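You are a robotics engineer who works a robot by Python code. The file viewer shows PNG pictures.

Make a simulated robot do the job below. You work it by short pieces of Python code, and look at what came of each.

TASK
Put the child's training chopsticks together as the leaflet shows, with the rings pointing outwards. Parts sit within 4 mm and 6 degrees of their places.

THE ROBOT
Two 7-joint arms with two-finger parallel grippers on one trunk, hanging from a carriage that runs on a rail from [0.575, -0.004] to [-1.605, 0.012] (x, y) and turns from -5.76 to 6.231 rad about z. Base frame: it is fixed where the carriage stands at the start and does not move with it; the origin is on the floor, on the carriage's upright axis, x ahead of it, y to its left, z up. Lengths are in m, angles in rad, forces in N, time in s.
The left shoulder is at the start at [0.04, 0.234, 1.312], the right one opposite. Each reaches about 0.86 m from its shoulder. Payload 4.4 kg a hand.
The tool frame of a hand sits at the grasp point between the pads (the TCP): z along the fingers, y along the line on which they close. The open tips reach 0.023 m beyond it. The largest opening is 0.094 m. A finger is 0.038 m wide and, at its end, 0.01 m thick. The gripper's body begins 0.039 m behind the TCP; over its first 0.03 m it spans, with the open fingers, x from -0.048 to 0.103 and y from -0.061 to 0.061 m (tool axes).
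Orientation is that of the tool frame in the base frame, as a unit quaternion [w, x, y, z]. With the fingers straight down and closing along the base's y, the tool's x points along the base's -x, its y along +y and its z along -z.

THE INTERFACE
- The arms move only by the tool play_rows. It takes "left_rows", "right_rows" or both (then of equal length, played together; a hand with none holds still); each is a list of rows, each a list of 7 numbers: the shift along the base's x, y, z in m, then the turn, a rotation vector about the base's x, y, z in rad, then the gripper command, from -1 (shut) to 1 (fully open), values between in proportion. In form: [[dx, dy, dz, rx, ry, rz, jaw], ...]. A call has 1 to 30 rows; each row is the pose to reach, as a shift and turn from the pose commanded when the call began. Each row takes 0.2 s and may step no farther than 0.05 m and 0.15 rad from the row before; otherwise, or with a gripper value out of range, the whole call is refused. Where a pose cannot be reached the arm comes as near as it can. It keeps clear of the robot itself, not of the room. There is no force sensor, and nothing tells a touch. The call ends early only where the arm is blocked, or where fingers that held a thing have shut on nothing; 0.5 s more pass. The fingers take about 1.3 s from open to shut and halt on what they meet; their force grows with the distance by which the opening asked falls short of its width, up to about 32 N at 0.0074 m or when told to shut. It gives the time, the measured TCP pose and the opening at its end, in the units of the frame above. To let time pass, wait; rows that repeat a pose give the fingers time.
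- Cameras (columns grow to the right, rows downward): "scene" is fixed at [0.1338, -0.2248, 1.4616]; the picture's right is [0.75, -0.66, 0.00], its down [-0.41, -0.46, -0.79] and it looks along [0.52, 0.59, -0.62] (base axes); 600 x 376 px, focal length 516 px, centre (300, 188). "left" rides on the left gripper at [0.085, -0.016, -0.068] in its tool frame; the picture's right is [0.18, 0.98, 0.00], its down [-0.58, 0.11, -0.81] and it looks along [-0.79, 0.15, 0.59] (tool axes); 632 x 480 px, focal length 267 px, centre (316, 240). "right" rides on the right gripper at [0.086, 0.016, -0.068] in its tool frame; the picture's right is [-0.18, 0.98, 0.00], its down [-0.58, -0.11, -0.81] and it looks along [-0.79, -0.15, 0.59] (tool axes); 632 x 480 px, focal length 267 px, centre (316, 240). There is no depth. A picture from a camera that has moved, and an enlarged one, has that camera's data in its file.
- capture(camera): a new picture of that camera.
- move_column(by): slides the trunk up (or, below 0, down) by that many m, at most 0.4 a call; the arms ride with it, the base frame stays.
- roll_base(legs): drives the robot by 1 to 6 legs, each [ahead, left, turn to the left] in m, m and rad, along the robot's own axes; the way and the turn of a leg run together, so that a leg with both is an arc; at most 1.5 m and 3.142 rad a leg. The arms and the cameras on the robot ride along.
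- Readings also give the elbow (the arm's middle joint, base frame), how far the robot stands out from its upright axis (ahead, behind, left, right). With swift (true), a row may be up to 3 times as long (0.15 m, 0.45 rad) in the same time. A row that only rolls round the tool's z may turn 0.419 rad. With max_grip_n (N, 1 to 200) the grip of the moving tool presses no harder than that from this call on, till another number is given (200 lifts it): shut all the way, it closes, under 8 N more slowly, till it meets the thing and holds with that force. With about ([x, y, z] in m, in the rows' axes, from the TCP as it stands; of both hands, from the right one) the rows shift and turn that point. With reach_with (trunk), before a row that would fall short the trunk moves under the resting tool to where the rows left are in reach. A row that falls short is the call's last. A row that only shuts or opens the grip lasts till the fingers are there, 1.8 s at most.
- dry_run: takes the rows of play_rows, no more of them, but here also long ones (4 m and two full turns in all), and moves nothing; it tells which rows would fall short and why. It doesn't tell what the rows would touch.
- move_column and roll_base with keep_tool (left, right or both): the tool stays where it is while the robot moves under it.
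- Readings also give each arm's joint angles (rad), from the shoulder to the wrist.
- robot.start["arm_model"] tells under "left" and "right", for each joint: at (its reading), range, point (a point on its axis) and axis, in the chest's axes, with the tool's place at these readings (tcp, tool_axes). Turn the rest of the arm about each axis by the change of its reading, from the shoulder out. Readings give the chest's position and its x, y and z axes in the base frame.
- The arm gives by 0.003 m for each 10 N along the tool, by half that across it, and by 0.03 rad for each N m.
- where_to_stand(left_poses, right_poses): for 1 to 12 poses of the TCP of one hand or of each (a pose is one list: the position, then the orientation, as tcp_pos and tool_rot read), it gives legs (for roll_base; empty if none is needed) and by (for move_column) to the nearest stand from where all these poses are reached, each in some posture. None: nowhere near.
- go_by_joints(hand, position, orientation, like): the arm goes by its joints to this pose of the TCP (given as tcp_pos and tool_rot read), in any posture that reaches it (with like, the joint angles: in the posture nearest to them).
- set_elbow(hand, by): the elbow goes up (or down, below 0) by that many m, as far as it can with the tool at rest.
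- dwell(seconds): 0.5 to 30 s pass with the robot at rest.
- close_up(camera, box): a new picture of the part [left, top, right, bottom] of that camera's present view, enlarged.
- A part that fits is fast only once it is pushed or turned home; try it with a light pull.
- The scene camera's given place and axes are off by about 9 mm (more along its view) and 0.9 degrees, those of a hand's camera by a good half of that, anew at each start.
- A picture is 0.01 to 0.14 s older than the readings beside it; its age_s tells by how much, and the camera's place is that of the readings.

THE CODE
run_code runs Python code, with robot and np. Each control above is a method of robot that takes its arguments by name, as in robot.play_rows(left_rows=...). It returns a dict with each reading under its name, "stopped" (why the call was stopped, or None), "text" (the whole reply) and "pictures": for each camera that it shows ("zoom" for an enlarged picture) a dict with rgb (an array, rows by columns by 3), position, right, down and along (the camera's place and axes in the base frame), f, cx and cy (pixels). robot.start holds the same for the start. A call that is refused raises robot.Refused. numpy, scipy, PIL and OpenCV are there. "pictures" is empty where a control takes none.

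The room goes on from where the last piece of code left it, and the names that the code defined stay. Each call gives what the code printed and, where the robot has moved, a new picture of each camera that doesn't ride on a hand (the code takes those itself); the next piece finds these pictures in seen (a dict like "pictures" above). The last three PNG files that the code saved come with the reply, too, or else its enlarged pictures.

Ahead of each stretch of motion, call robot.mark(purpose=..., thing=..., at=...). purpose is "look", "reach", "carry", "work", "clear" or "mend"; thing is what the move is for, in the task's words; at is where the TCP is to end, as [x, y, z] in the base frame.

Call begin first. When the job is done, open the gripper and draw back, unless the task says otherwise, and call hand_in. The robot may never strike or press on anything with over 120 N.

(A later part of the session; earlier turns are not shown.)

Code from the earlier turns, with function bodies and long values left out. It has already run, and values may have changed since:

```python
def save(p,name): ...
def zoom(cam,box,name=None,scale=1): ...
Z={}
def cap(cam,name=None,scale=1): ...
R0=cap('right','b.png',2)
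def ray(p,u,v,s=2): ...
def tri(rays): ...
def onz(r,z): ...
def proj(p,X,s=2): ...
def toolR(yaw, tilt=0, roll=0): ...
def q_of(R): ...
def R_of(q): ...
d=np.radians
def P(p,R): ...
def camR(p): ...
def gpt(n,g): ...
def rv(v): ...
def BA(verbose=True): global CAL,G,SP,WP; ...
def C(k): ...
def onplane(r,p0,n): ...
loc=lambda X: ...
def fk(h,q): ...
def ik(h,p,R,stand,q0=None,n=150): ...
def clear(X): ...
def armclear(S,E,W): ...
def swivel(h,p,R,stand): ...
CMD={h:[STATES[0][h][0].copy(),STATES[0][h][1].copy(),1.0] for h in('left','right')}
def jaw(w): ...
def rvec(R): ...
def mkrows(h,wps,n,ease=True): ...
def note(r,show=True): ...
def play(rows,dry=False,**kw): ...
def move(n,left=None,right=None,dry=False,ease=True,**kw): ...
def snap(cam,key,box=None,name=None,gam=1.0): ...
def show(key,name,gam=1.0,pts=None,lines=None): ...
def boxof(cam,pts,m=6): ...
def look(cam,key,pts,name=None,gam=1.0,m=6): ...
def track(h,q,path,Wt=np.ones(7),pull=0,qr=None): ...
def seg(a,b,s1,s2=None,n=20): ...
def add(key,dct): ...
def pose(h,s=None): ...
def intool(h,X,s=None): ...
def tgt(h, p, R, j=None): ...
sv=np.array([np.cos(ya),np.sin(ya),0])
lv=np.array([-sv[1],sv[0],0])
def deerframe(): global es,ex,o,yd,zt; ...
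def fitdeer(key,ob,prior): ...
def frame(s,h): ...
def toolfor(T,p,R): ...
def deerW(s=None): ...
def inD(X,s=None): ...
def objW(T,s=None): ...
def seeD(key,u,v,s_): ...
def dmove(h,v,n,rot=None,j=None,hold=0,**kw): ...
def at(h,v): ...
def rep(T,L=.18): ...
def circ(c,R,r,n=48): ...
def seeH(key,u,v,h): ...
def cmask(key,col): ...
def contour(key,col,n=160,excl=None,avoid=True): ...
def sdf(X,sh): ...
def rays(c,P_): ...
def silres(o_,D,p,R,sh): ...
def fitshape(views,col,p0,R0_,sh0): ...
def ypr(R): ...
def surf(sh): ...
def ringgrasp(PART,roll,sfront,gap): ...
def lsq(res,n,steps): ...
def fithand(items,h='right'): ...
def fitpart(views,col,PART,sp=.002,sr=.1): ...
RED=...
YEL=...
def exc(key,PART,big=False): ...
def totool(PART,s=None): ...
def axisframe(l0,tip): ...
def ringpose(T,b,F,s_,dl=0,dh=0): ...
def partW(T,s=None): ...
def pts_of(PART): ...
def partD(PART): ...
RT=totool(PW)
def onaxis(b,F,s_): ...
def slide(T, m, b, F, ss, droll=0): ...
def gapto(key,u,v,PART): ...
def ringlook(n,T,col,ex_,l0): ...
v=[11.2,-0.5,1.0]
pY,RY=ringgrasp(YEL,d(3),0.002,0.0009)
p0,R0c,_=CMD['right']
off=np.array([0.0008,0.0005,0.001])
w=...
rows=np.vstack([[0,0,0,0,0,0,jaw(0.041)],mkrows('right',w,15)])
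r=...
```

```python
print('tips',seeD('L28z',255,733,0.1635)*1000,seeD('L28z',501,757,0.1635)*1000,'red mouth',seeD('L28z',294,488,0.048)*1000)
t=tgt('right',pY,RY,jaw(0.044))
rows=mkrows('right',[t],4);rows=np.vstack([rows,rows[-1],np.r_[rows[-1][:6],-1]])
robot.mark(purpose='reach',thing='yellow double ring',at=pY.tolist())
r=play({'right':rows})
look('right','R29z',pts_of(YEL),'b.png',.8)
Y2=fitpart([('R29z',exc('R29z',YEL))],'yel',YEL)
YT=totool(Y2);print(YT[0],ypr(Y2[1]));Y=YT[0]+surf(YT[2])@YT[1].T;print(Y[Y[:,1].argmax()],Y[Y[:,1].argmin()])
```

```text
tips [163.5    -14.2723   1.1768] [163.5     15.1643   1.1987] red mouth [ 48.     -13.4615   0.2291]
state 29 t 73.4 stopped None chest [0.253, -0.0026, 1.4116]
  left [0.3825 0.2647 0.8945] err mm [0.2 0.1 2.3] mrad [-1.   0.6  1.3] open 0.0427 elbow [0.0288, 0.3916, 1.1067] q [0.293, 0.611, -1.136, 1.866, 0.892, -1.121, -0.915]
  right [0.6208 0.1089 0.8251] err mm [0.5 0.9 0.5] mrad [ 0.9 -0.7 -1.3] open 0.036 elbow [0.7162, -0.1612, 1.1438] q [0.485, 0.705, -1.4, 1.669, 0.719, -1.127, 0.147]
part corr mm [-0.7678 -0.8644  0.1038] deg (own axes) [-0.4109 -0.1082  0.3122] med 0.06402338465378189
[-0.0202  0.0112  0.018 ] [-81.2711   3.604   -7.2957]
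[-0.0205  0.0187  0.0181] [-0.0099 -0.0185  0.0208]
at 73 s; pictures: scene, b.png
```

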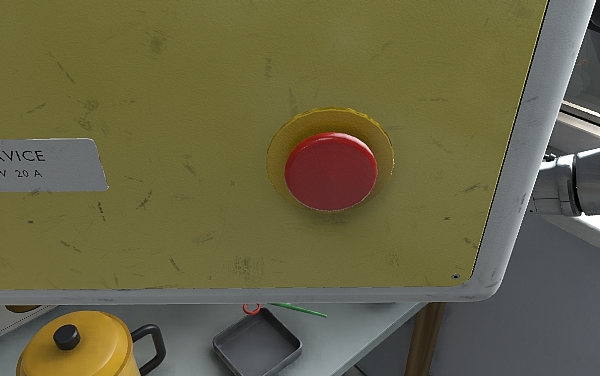

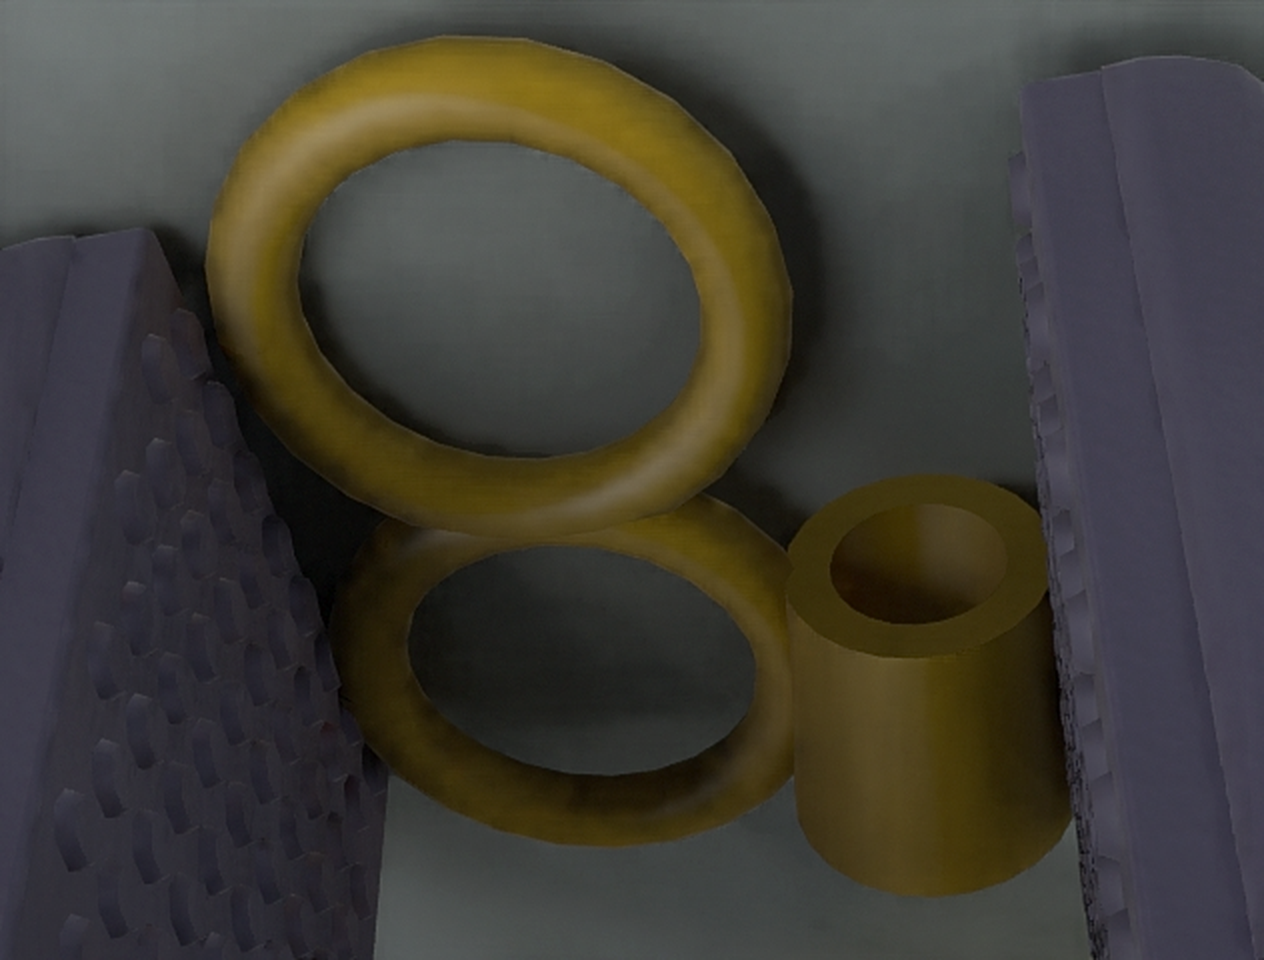

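```python
bb,bF=axisframe(12.85,[163.5,15.16,1.2])
pt,Rt=ringpose(YT,bb,bF,173);off=np.array([0.0005,0.001,0.001]);p0=CMD['right'][0]
w=[(p0+[-0.006,-0.002,0.025],None,None),(ringpose(YT,bb,bF,186,30,-2)[0]-off,Rt,None),(pt-off,Rt,None)]
rows=mkrows('right',w,13)
r=play({'right':np.vstack([rows,mkrows('right',[(*ringpose(YT,bb,bF,38),None)],1)])},dry=True)
if 'every row' in r['text']:
    robot.mark(purpose='carry',thing='yellow double ring',at=pt.tolist())
    r=play({'right':rows})
    PW=partW(YT);print(partD(PW))
    look('right','R30z',np.vstack([pts_of(PW),deerW()[0]+deerW()[1]@[.155,.015,0]]),'a.png',.7,m=8)
    look('left','L30z',pts_of(PW),'b.png',.7,m=10)
    PW=fitpart([('R30z',exc('R30z',PW))],'yel',PW);YT=totool(PW);print(partD(PW))
```

```text
dry: every row is in reach
state 30 t 76.4 stopped None chest [0.2529, -0.0027, 1.4116]
  left [0.3824 0.2645 0.8945] err mm [ 0.1 -0.1  2.3] mrad [-1.   0.6  1.3] open 0.0427 elbow [0.0288, 0.3916, 1.1067] q [0.293, 0.611, -1.136, 1.866, 0.892, -1.121, -0.915]
  right [0.511  0.0979 0.8928] err mm [2.3 0.5 0.5] mrad [-2.5 -1.1  0.6] open 0.036 elbow [0.7024, -0.1396, 1.1279] q [0.494, 0.621, -1.559, 2.021, 0.45, -1.511, 0.178]
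(array([174.2762,  16.7547,   0.6814]), array([ 0.8457, -0.5776, -0.0205]))
part corr mm [ 0.0345 -0.0978  0.0061] deg (own axes) [-0.2466 -0.1731  0.2165] med 0.05968415634573937
(array([174.3781,  16.7355,   0.6873]), array([ 1.0627, -0.7502, -0.2696]))
at 76 s; pictures: scene, a.png, b.png
```

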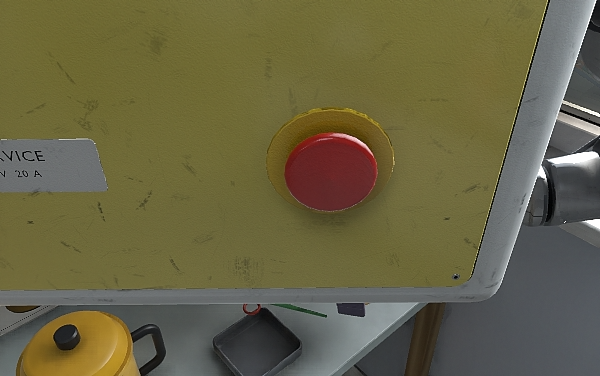

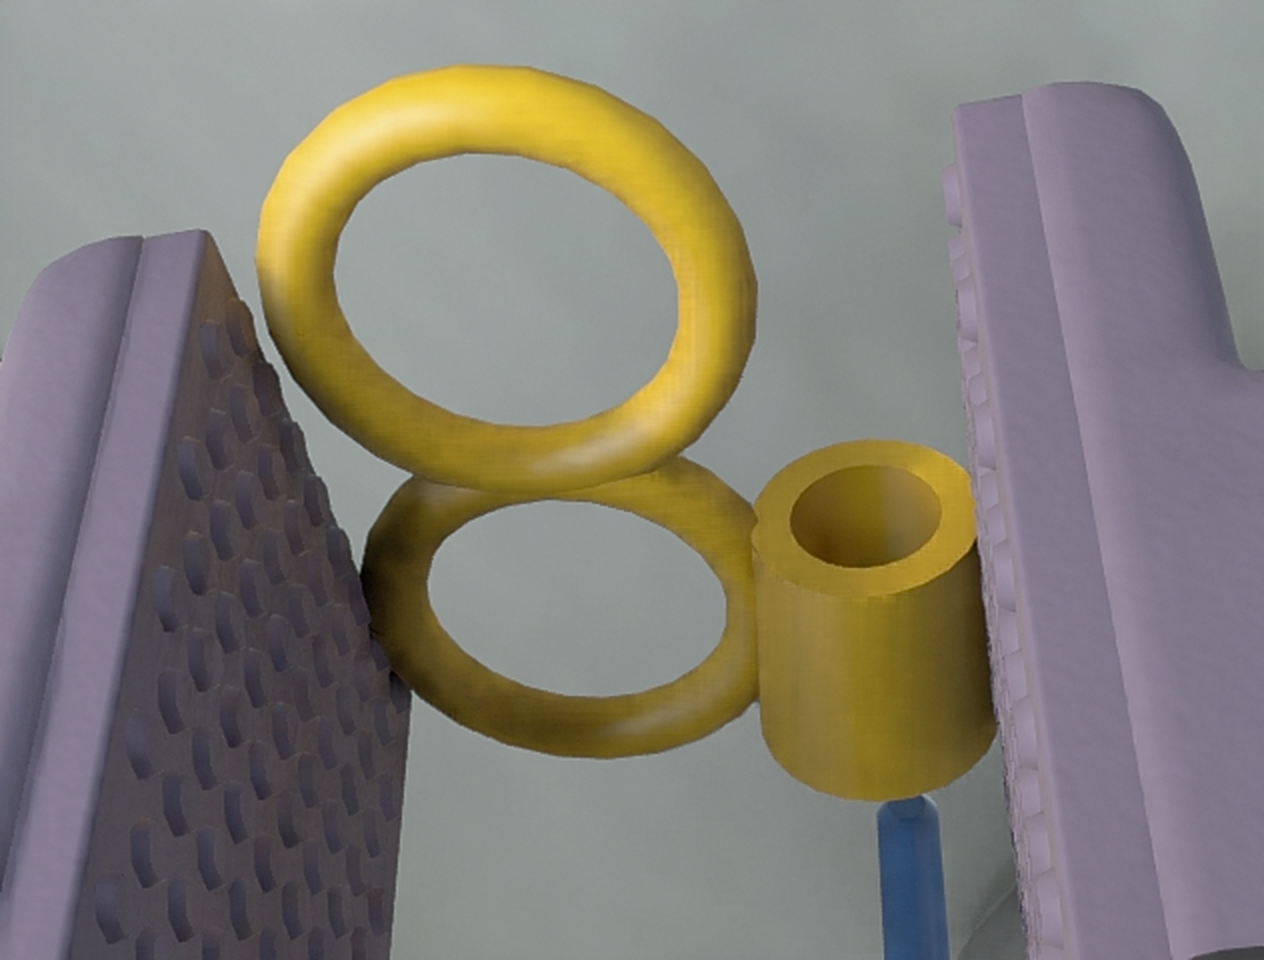

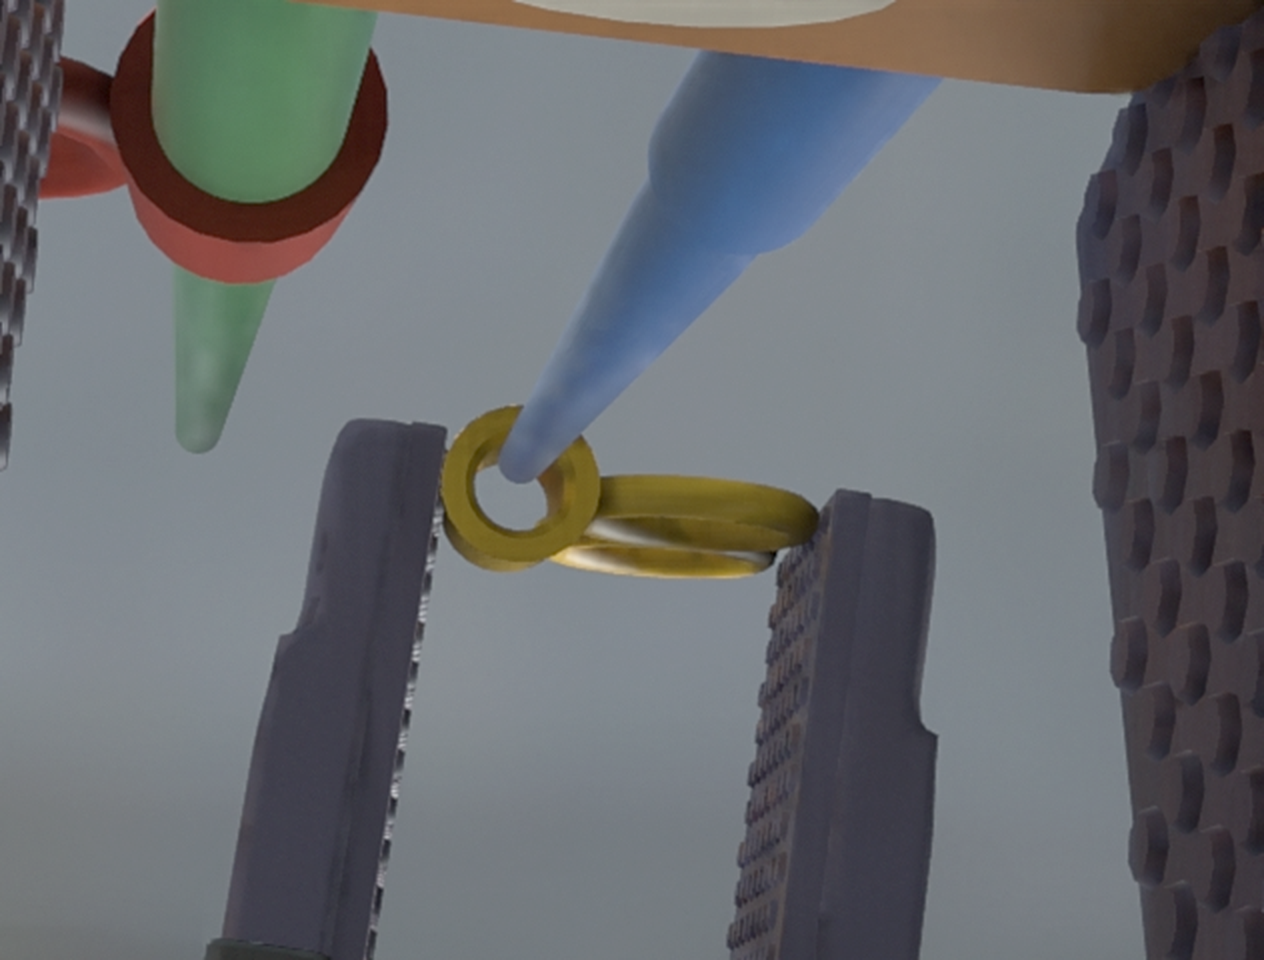

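```python
m=seeD('L30z',521,483,0.1738)*1000;tp_=seeD('L30z',520,462,0.1635)*1000;print('mouth',m,'tip',tp_,'tip by right',seeH('R30z',907,804,0.0012),'ring edge',seeD('L30z',818,517,0.184)*1000)
bb,bF=axisframe(12.85,tp_)
rows=slide(YT,m,bb,bF,[172,168,163,157,149,140,129,117,105,94,85,77,71,68]);print(rows[0])
if np.linalg.norm(rows[0][3:6])<0.03 and np.linalg.norm(onaxis(bb,bF,173.8)-m)<2.5:
    robot.mark(purpose='carry',thing='yellow double ring',at=(CMD['right'][0]+rows[-1][:3]).tolist())
    r=play({'right':rows});rep(YT,.016)
    PW=partW(YT);look('right','R31z',np.vstack([pts_of(PW),deerW()[0]+deerW()[1]@[.04,.0136,0.005]]),'a.png',.7,m=8)
    PW=fitpart([('R31z',[(740,0,1264,520)])],'yel',PW);print(partD(PW))
    snap('left','L31z',[250,160,390,266],'b.png',.7)
```

```text
mouth [173.8     16.1119   1.4876] tip [163.5     14.7857   1.0406] tip by right [165.9559  15.4878   1.2   ] ring edge [184.      46.65     0.5903]
[-0.002   0.0007 -0.0005  0.0082 -0.0006 -0.0067 -1.    ]
state 31 t 79.5 stopped None chest [0.2537, -0.0012, 1.4112]
  left [0.3824 0.2648 0.8946] err mm [0.1 0.2 2.4] mrad [-1.   0.6  1.3] open 0.0427 elbow [0.0287, 0.3877, 1.1055] q [0.293, 0.611, -1.136, 1.869, 0.892, -1.122, -0.913]
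  right [0.4539 0.1883 0.8917] err mm [0.4 0.8 0.5] mrad [ 4.2  0.8 -2.7] open 0.036 elbow [0.6522, -0.0517, 1.1001] q [0.534, 0.347, -1.538, 1.824, 0.485, -1.585, 0.199]
obj in deer [67.4119 12.7839 -0.2846] [83.4113 12.9204 -0.2903]  defl L [-0.1526  0.1834  2.4035] R [-0.5117  0.7847  0.5368]
part corr mm [-0.0229  0.15   -0.1492] deg (own axes) [-0.0594  0.1502  0.0443] med 0.07378424706130288
(array([67.2706, 12.8394, -0.4337]), array([0.5331, 0.1705, 0.0442]))
at 79 s; pictures: scene, a.png, b.png
```

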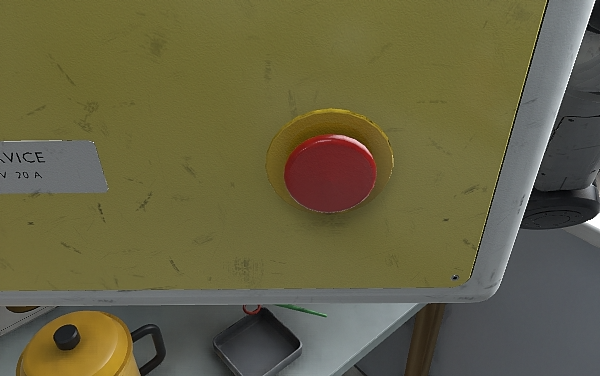

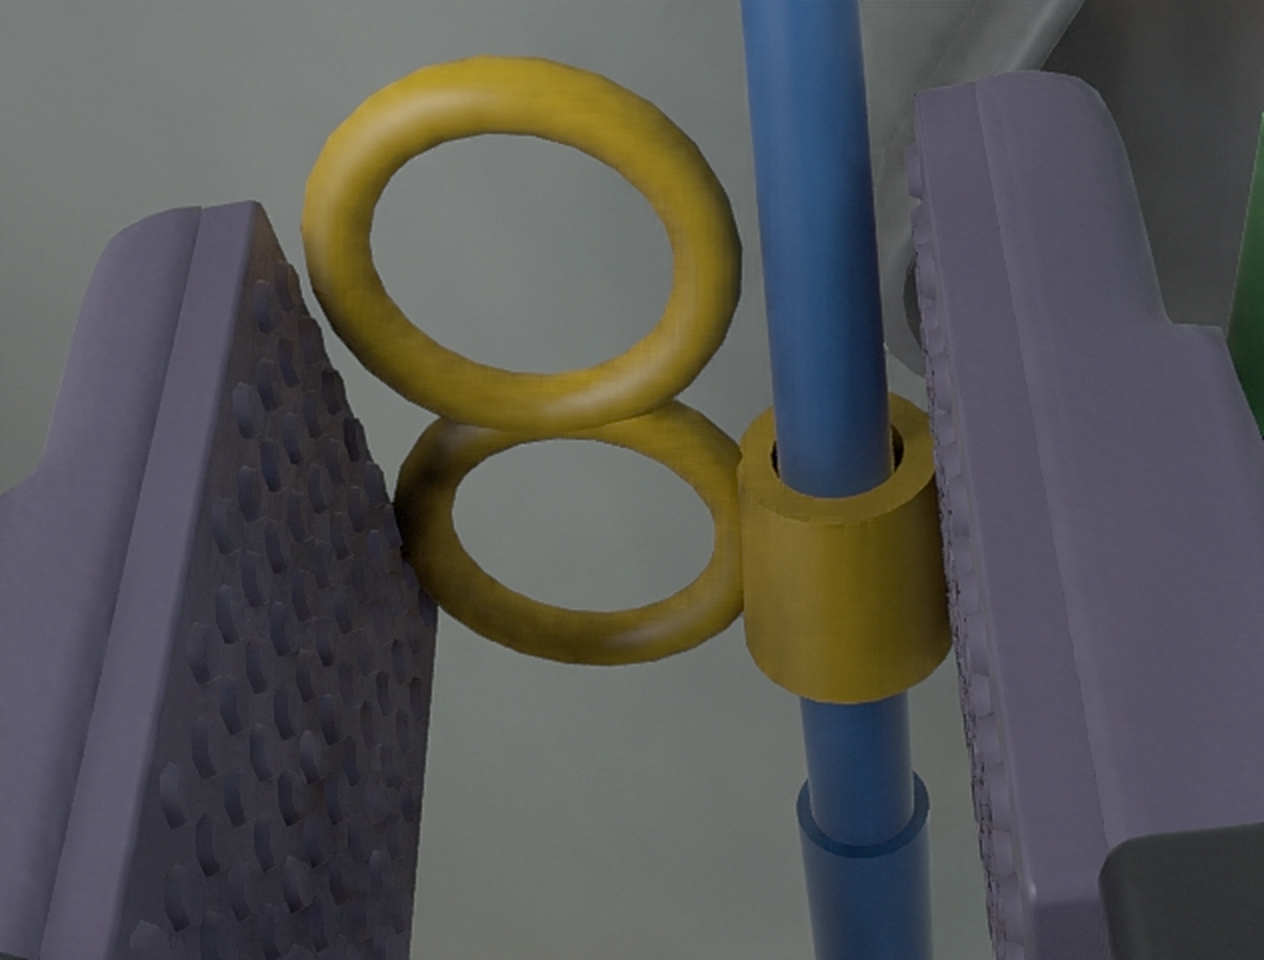

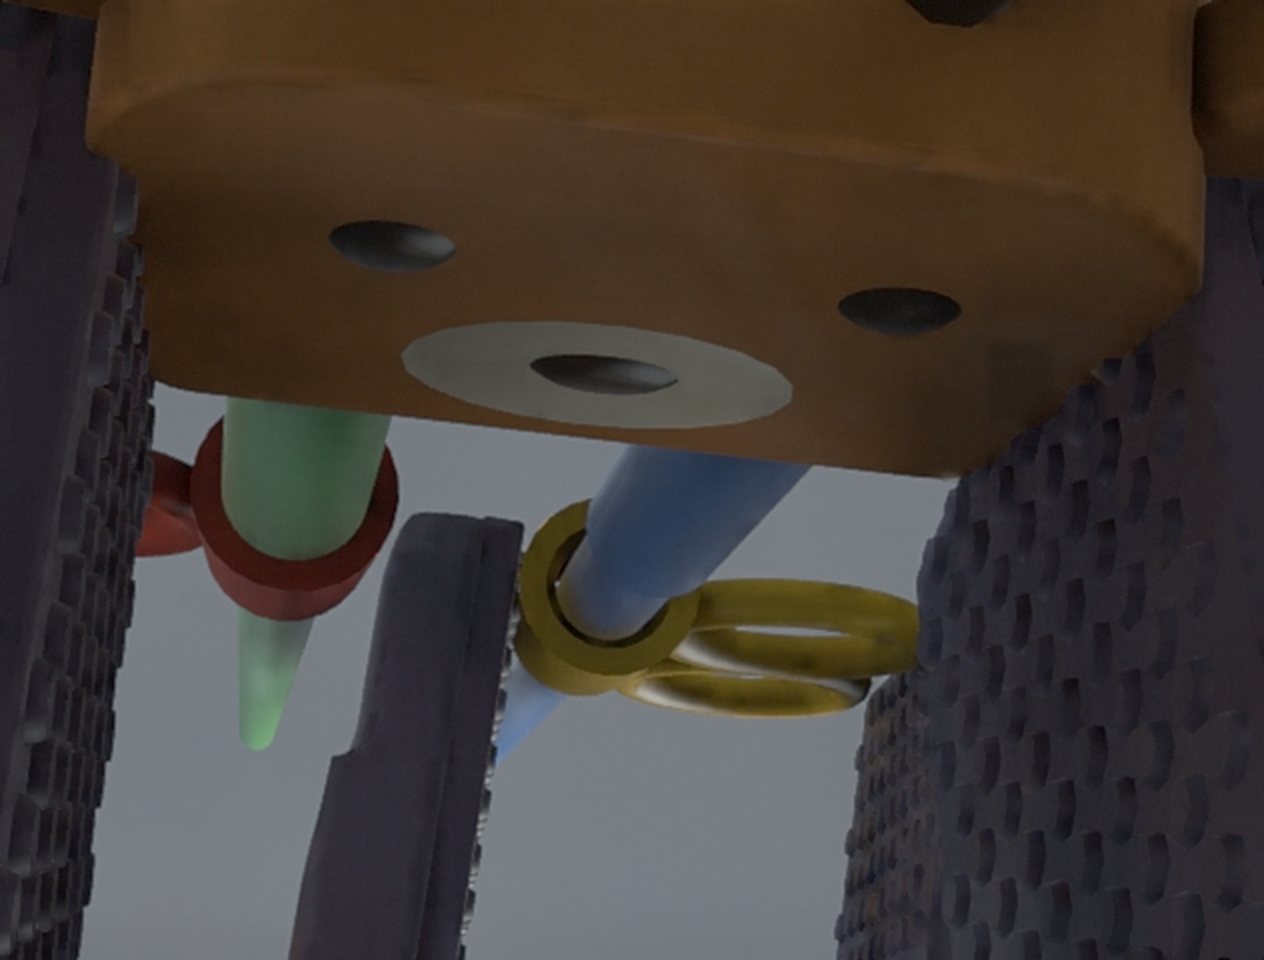

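```python
print('collar in ring frame',gapto('R31z',863,806,PW),'mouth',seeD('L31z',610,586,0.0673)*1000)
for u,v in[(398,535),(383,575),(375,620),(360,720)]: print('finger outer',seeD('L31z',u,v,0.070)*1000,seeD('L31z',u,v,0.105)*1000)
print('red inner',seeD('L31z',398,492,0.048)*1000,'ring edge',seeD('L31z',925,625,0.0773)*1000)
```

```text
collar in ring frame [-21.3464   0.3873  -0.    ] mouth [67.3    12.7556  0.548 ]
finger outer [70.     -4.5599 -2.3963] [105.      -2.6814 -10.7221]
finger outer [70.     -5.4772  1.0474] [105.      -3.7662  -6.6494]
finger outer [70.     -5.7898  4.8172] [105.      -4.1358  -2.1911]
finger outer [70.     -6.2556 13.0829] [105.      -4.6868   7.5841]
red inner [48.     -6.02   -0.3307] ring edge [77.3    42.1035 -1.2574]
at 79 s; pictures: none, as the robot has not moved
```

```python
DR=deerW()[1];rows=[]
for s_ in(1.5,4.5,8.5,12.5,16,19,22,24.5,27,28.8):
    k=np.clip((s_-17)/11,0,1);k0=min(1,s_/4.5)
    rows.append(np.r_[DR@np.array([-s_,1.1*k0+0.2*k,-0.3*k0-1.2*k])/1000,DR@[0,0.014*k,0.006*k0],-1])
robot.mark(purpose='work',thing='yellow double ring',at=(CMD['right'][0]+rows[-1][:3]).tolist())
r=play({'right':rows});rep(YT,.016)
p_=Z['R31z'];k_=p_['f']/R0['f'];RBOX=[316-p_['cx']/k_,240-p_['cy']/k_,316+(632-p_['cx'])/k_,240+(480-p_['cy'])/k_]
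PW=ringlook(32,YT,'yel',[(740,0,1264,520)],.0136);snap('right','R32f',[290,150,470,286],'c.png',.7)
```

```text
state 32 t 81.8 stopped None chest [0.2538, -0.0013, 1.4112]
  left [0.3805 0.2688 0.8917] err mm [-1.8  4.2 -0.5] mrad [8.4 8.  9.4] open 0.0427 elbow [0.0286, 0.3869, 1.1087] q [0.295, 0.616, -1.133, 1.868, 0.881, -1.127, -0.904]
  right [0.443  0.2104 0.8896] err mm [ 2.8 -2.6 -0. ] mrad [-13.1  -6.1   4.5] open 0.036 elbow [0.6382, -0.0341, 1.0998] q [0.546, 0.283, -1.529, 1.754, 0.499, -1.585, 0.176]
obj in deer [47.8366 13.2926  1.2576] [63.8332 13.5105  1.5103]  defl L [-4.5667  0.538  -0.4965] R [ 3.7    1.134 -0.047]
part corr mm [-0.0527  0.1152 -0.0636] deg (own axes) [-0.1438  0.5264  0.0917] med 0.06395530817823161
ring in topper frame (array([47.7114, 13.3059,  1.1926]), array([ 0.8718, -0.3787, -0.1147]))
at 82 s; pictures: scene, a.png, b.png, c.png
```

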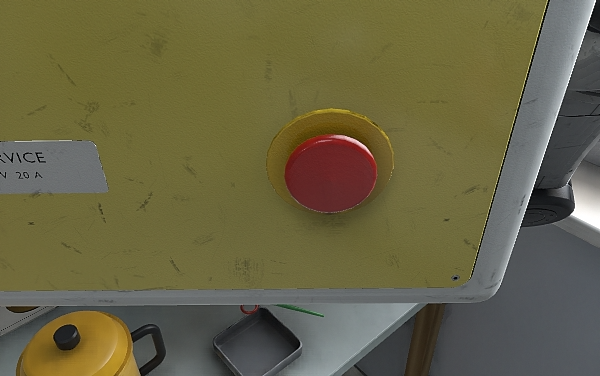

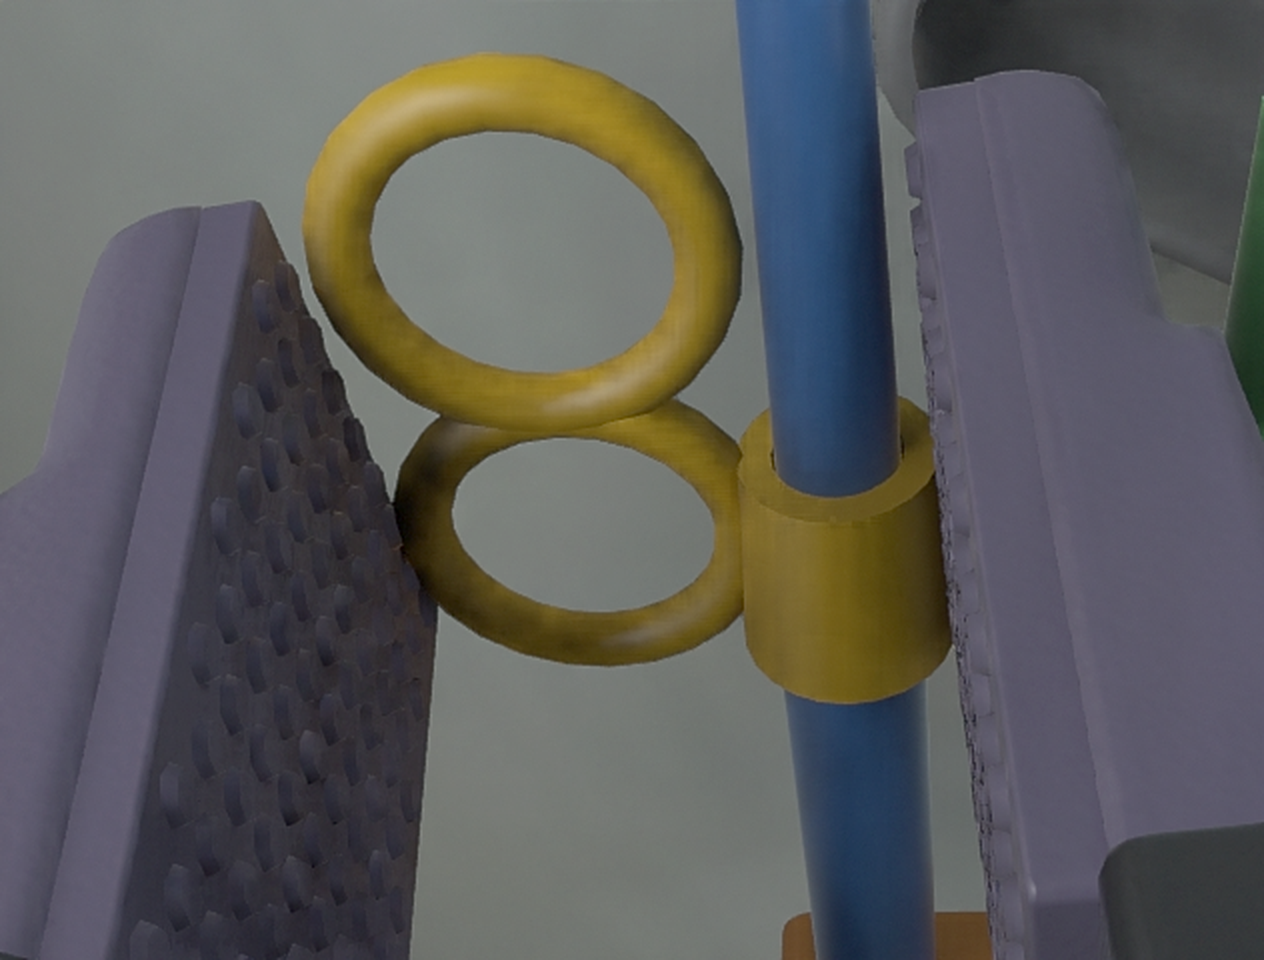

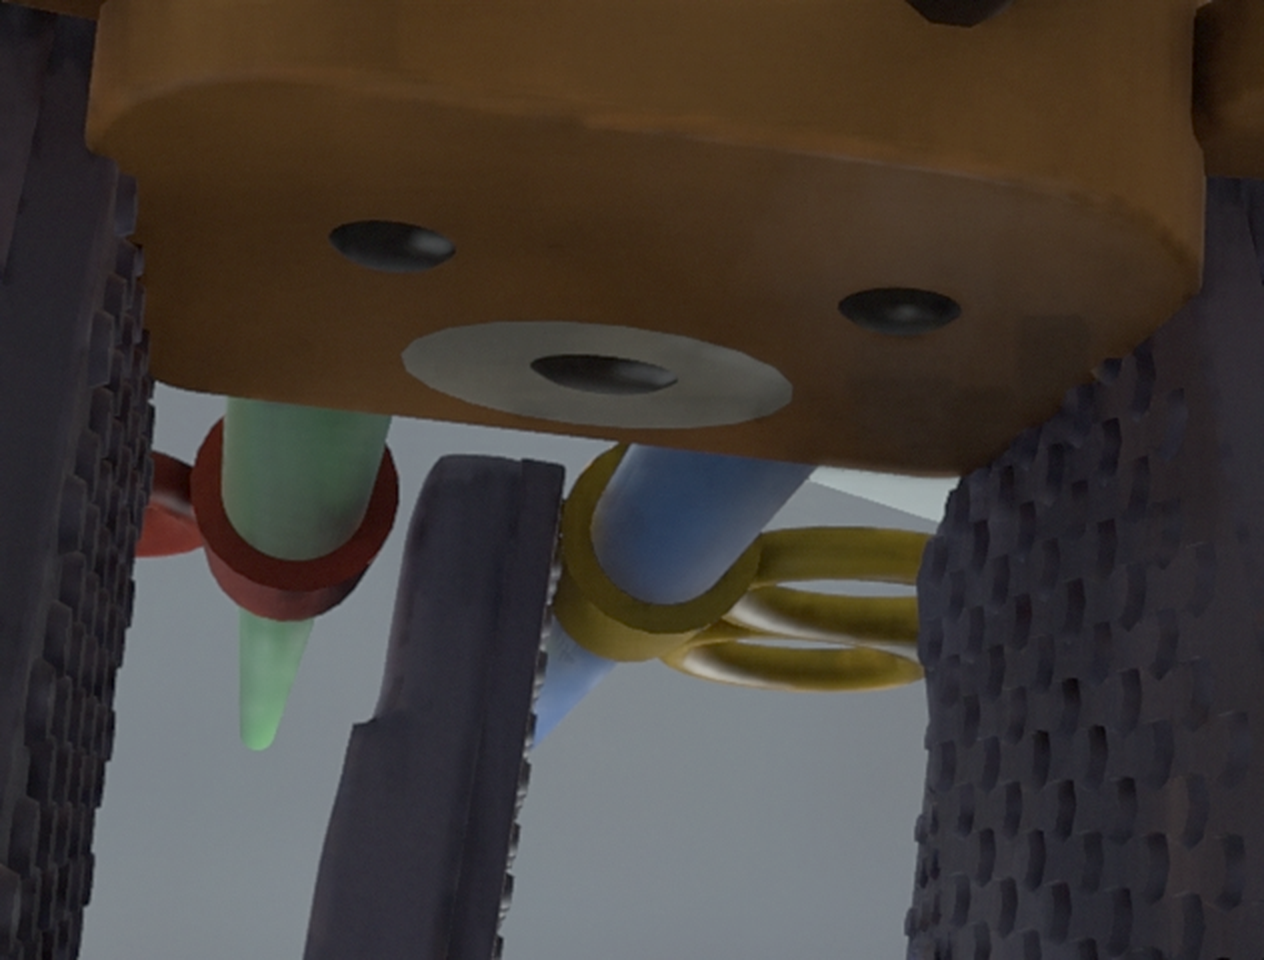

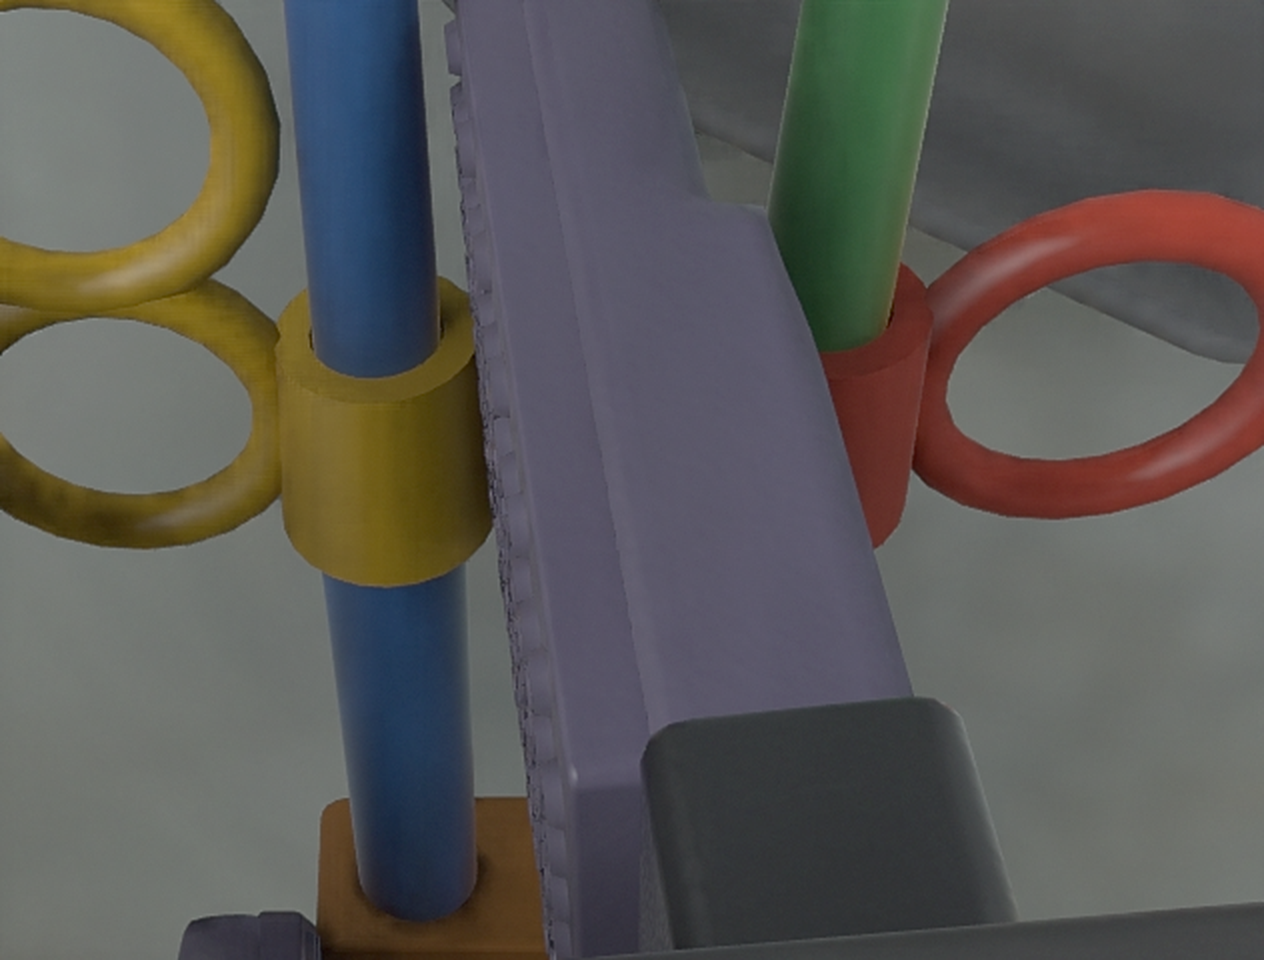

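```python
Dp,DR=deerW()
RW=fitpart([('R32f',[(0,0,900,960)])],'red',(Dp+DR@[.048,-.0135,0.0003],DR,RED[2]));print('red',partD(RW))
print(seeH('R32f',380,403,.0065+.0006),seeH('R32f',840,379,.0065+.0003), 'yellow mouth',seeD('L32z',661,534,.048)*1000)
```

```text
part corr mm [ 0.4272 -0.2437  1.0205] deg (own axes) [ 0.6573 -0.569  -0.3584] med 0.04603550558063578
red (array([ 48.4154, -13.2587,   1.3259]), array([-0.3616, -0.567 ,  0.6591]))
[62.8974 13.1583  7.1   ] [ 63.2104 -13.9841   6.8   ] yellow mouth [48.     13.4152  0.6135]
at 82 s; pictures: none, as the robot has not moved
```

```python
v=[11.2,0.2,1.0]
robot.mark(purpose='work',thing='yellow double ring',at=at('right',v))
r=dmove('right',v,4,rot=[0,-0.014,0]);rep(YT,.016)
PW=ringlook(33,YT,'yel',[(740,0,1264,520)],.0136);snap('right','R33f',[290,150,470,286],'a.png',.7)
```

```text
state 33 t 82.8 stopped None chest [0.2538, -0.0013, 1.4112]
  left [0.3822 0.2648 0.8931] err mm [-0.1  0.2  0.9] mrad [-4.4 -2.4 -1.3] open 0.0427 elbow [0.0294, 0.3859, 1.109] q [0.293, 0.611, -1.136, 1.869, 0.892, -1.121, -0.913]
  right [0.4467 0.2061 0.8906] err mm [0.7 2.6 0.1] mrad [1.7 1.9 4.6] open 0.036 elbow [0.6432, -0.0369, 1.0985] q [0.545, 0.3, -1.529, 1.777, 0.497, -1.588, 0.178]
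obj in deer [48.5341 15.5104 -0.1846] [64.5293 15.9013 -0.2376]  defl L [-0.2526  0.0102  0.9035] R [-1.9343  1.8809  0.0804]
part corr mm [-0.0145  0.0724  0.0126] deg (own axes) [-0.1627  0.6248  0.0222] med 0.06426469771852376
ring in topper frame (array([48.4642, 15.534 , -0.1716]), array([ 1.4207,  0.8147, -0.2252]))
at 83 s; pictures: scene, b.png, a.png
```

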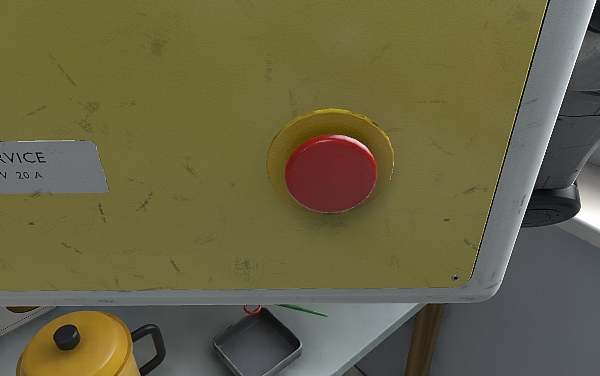

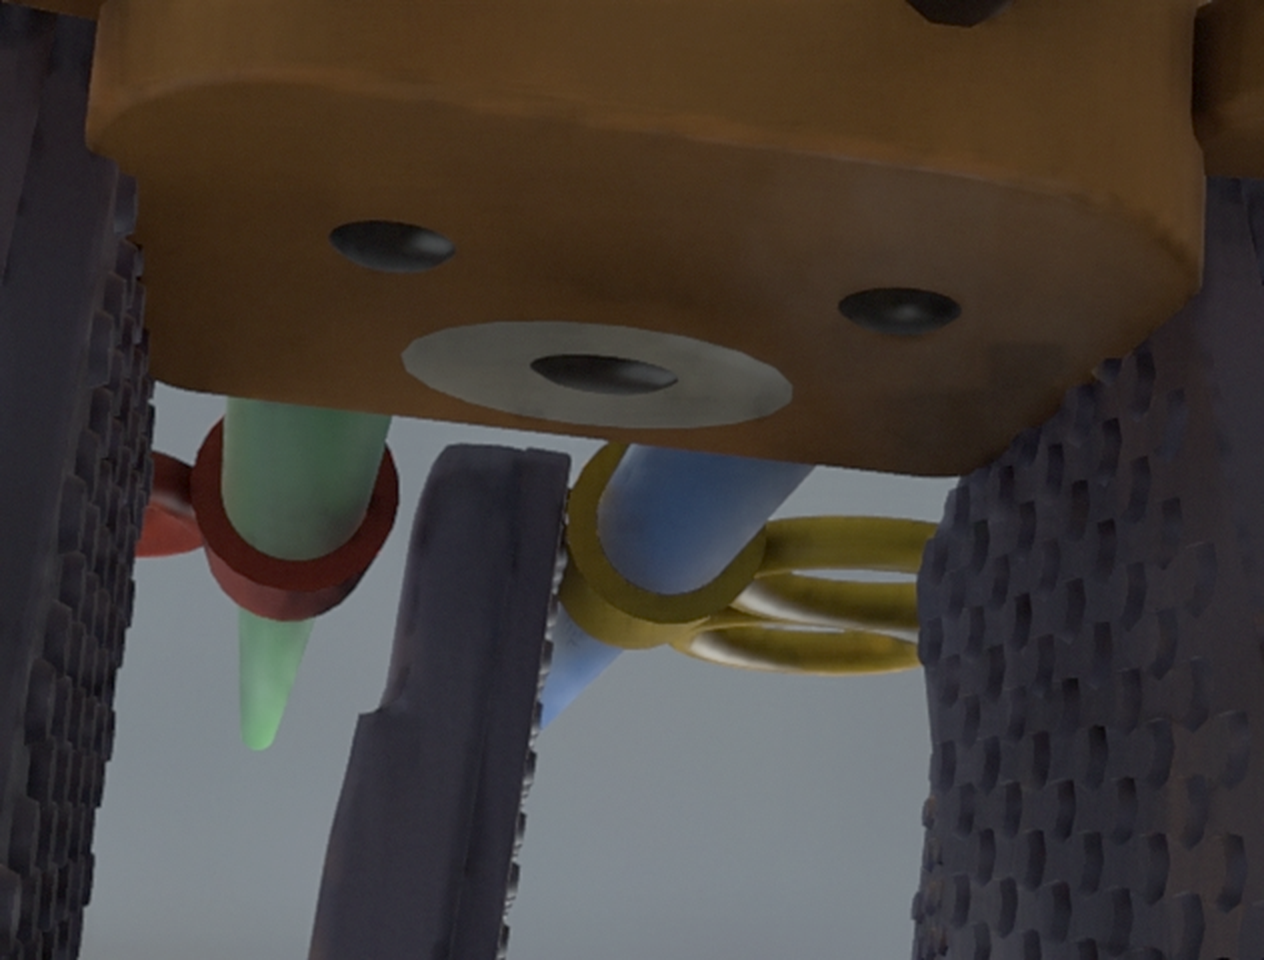

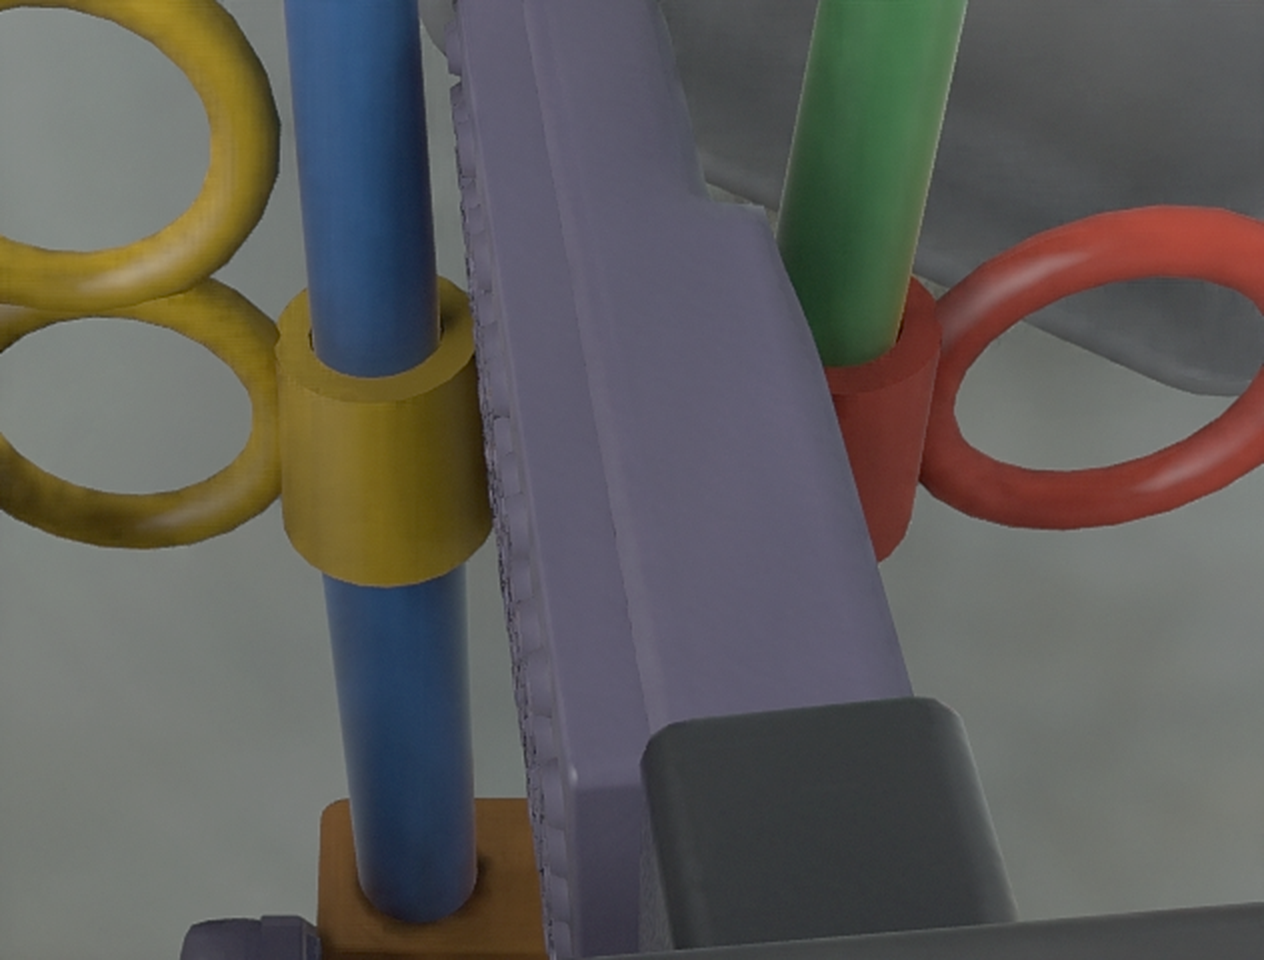

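```python
DR=deerW()[1];p0,R0c,_=CMD['right']
def rw(v,w_): return np.r_[DR@np.array(v)/1000,0,0,0,jaw(w_)]
rows=[rw([-0.7,0.3,0],.0396),rw([3,0.3,0],.0396),rw([10,0.3,0],.0396),rw([18,0.2,1],.0396),rw([26,0,8],.0396),rw([35,0,20],.0396),rw([46,3,34],.044)]
park=np.array([0.56,0.085,0.96]);a=rows[-1][:3];b=park-p0
for t in(0.14,0.32,0.52,0.7,0.85,0.95,1): rows.append(np.r_[a+(b-a)*np.array([t,t,t**0.6]),0,0,0,jaw(.044+.05*t)])
robot.mark(purpose='clear',thing='yellow double ring',at=park.tolist())
r=play({'right':rows})
Dp,DR=deerW()
look('right','R34z',Dp+np.array([[.04,-.045,0],[.095,.045,0],[0,0,0],[.07,-.045,0]])@DR.T,'a.png',.7)
snap('left','L34z',[250,160,390,266],'b.png',.7)
print('tray',onz(ray(C('S0'),527,615),.82),onz(ray(C('S0'),605,690),.82))
```

```text
state 34 t 86.0 stopped None chest [0.2539, -0.0014, 1.4108]
  left [0.3818 0.2655 0.8934] err mm [-0.5  0.9  1.2] mrad [-1.9 -1.1  1.5] open 0.0427 elbow [0.0313, 0.3894, 1.1047] q [0.293, 0.613, -1.134, 1.869, 0.892, -1.122, -0.913]
  right [0.5625 0.0867 0.9611] err mm [2.5 1.7 1.1] mrad [ 5.6 -0.1 -2.4] open 0.0918 elbow [0.7428, -0.1715, 1.1703] q [0.571, 0.785, -1.473, 2.215, 0.571, -1.569, 0.129]
tray [0.4286 0.2084 0.82  ] [0.4284 0.1169 0.82  ]
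at 86 s; pictures: scene, a.png, b.png
```

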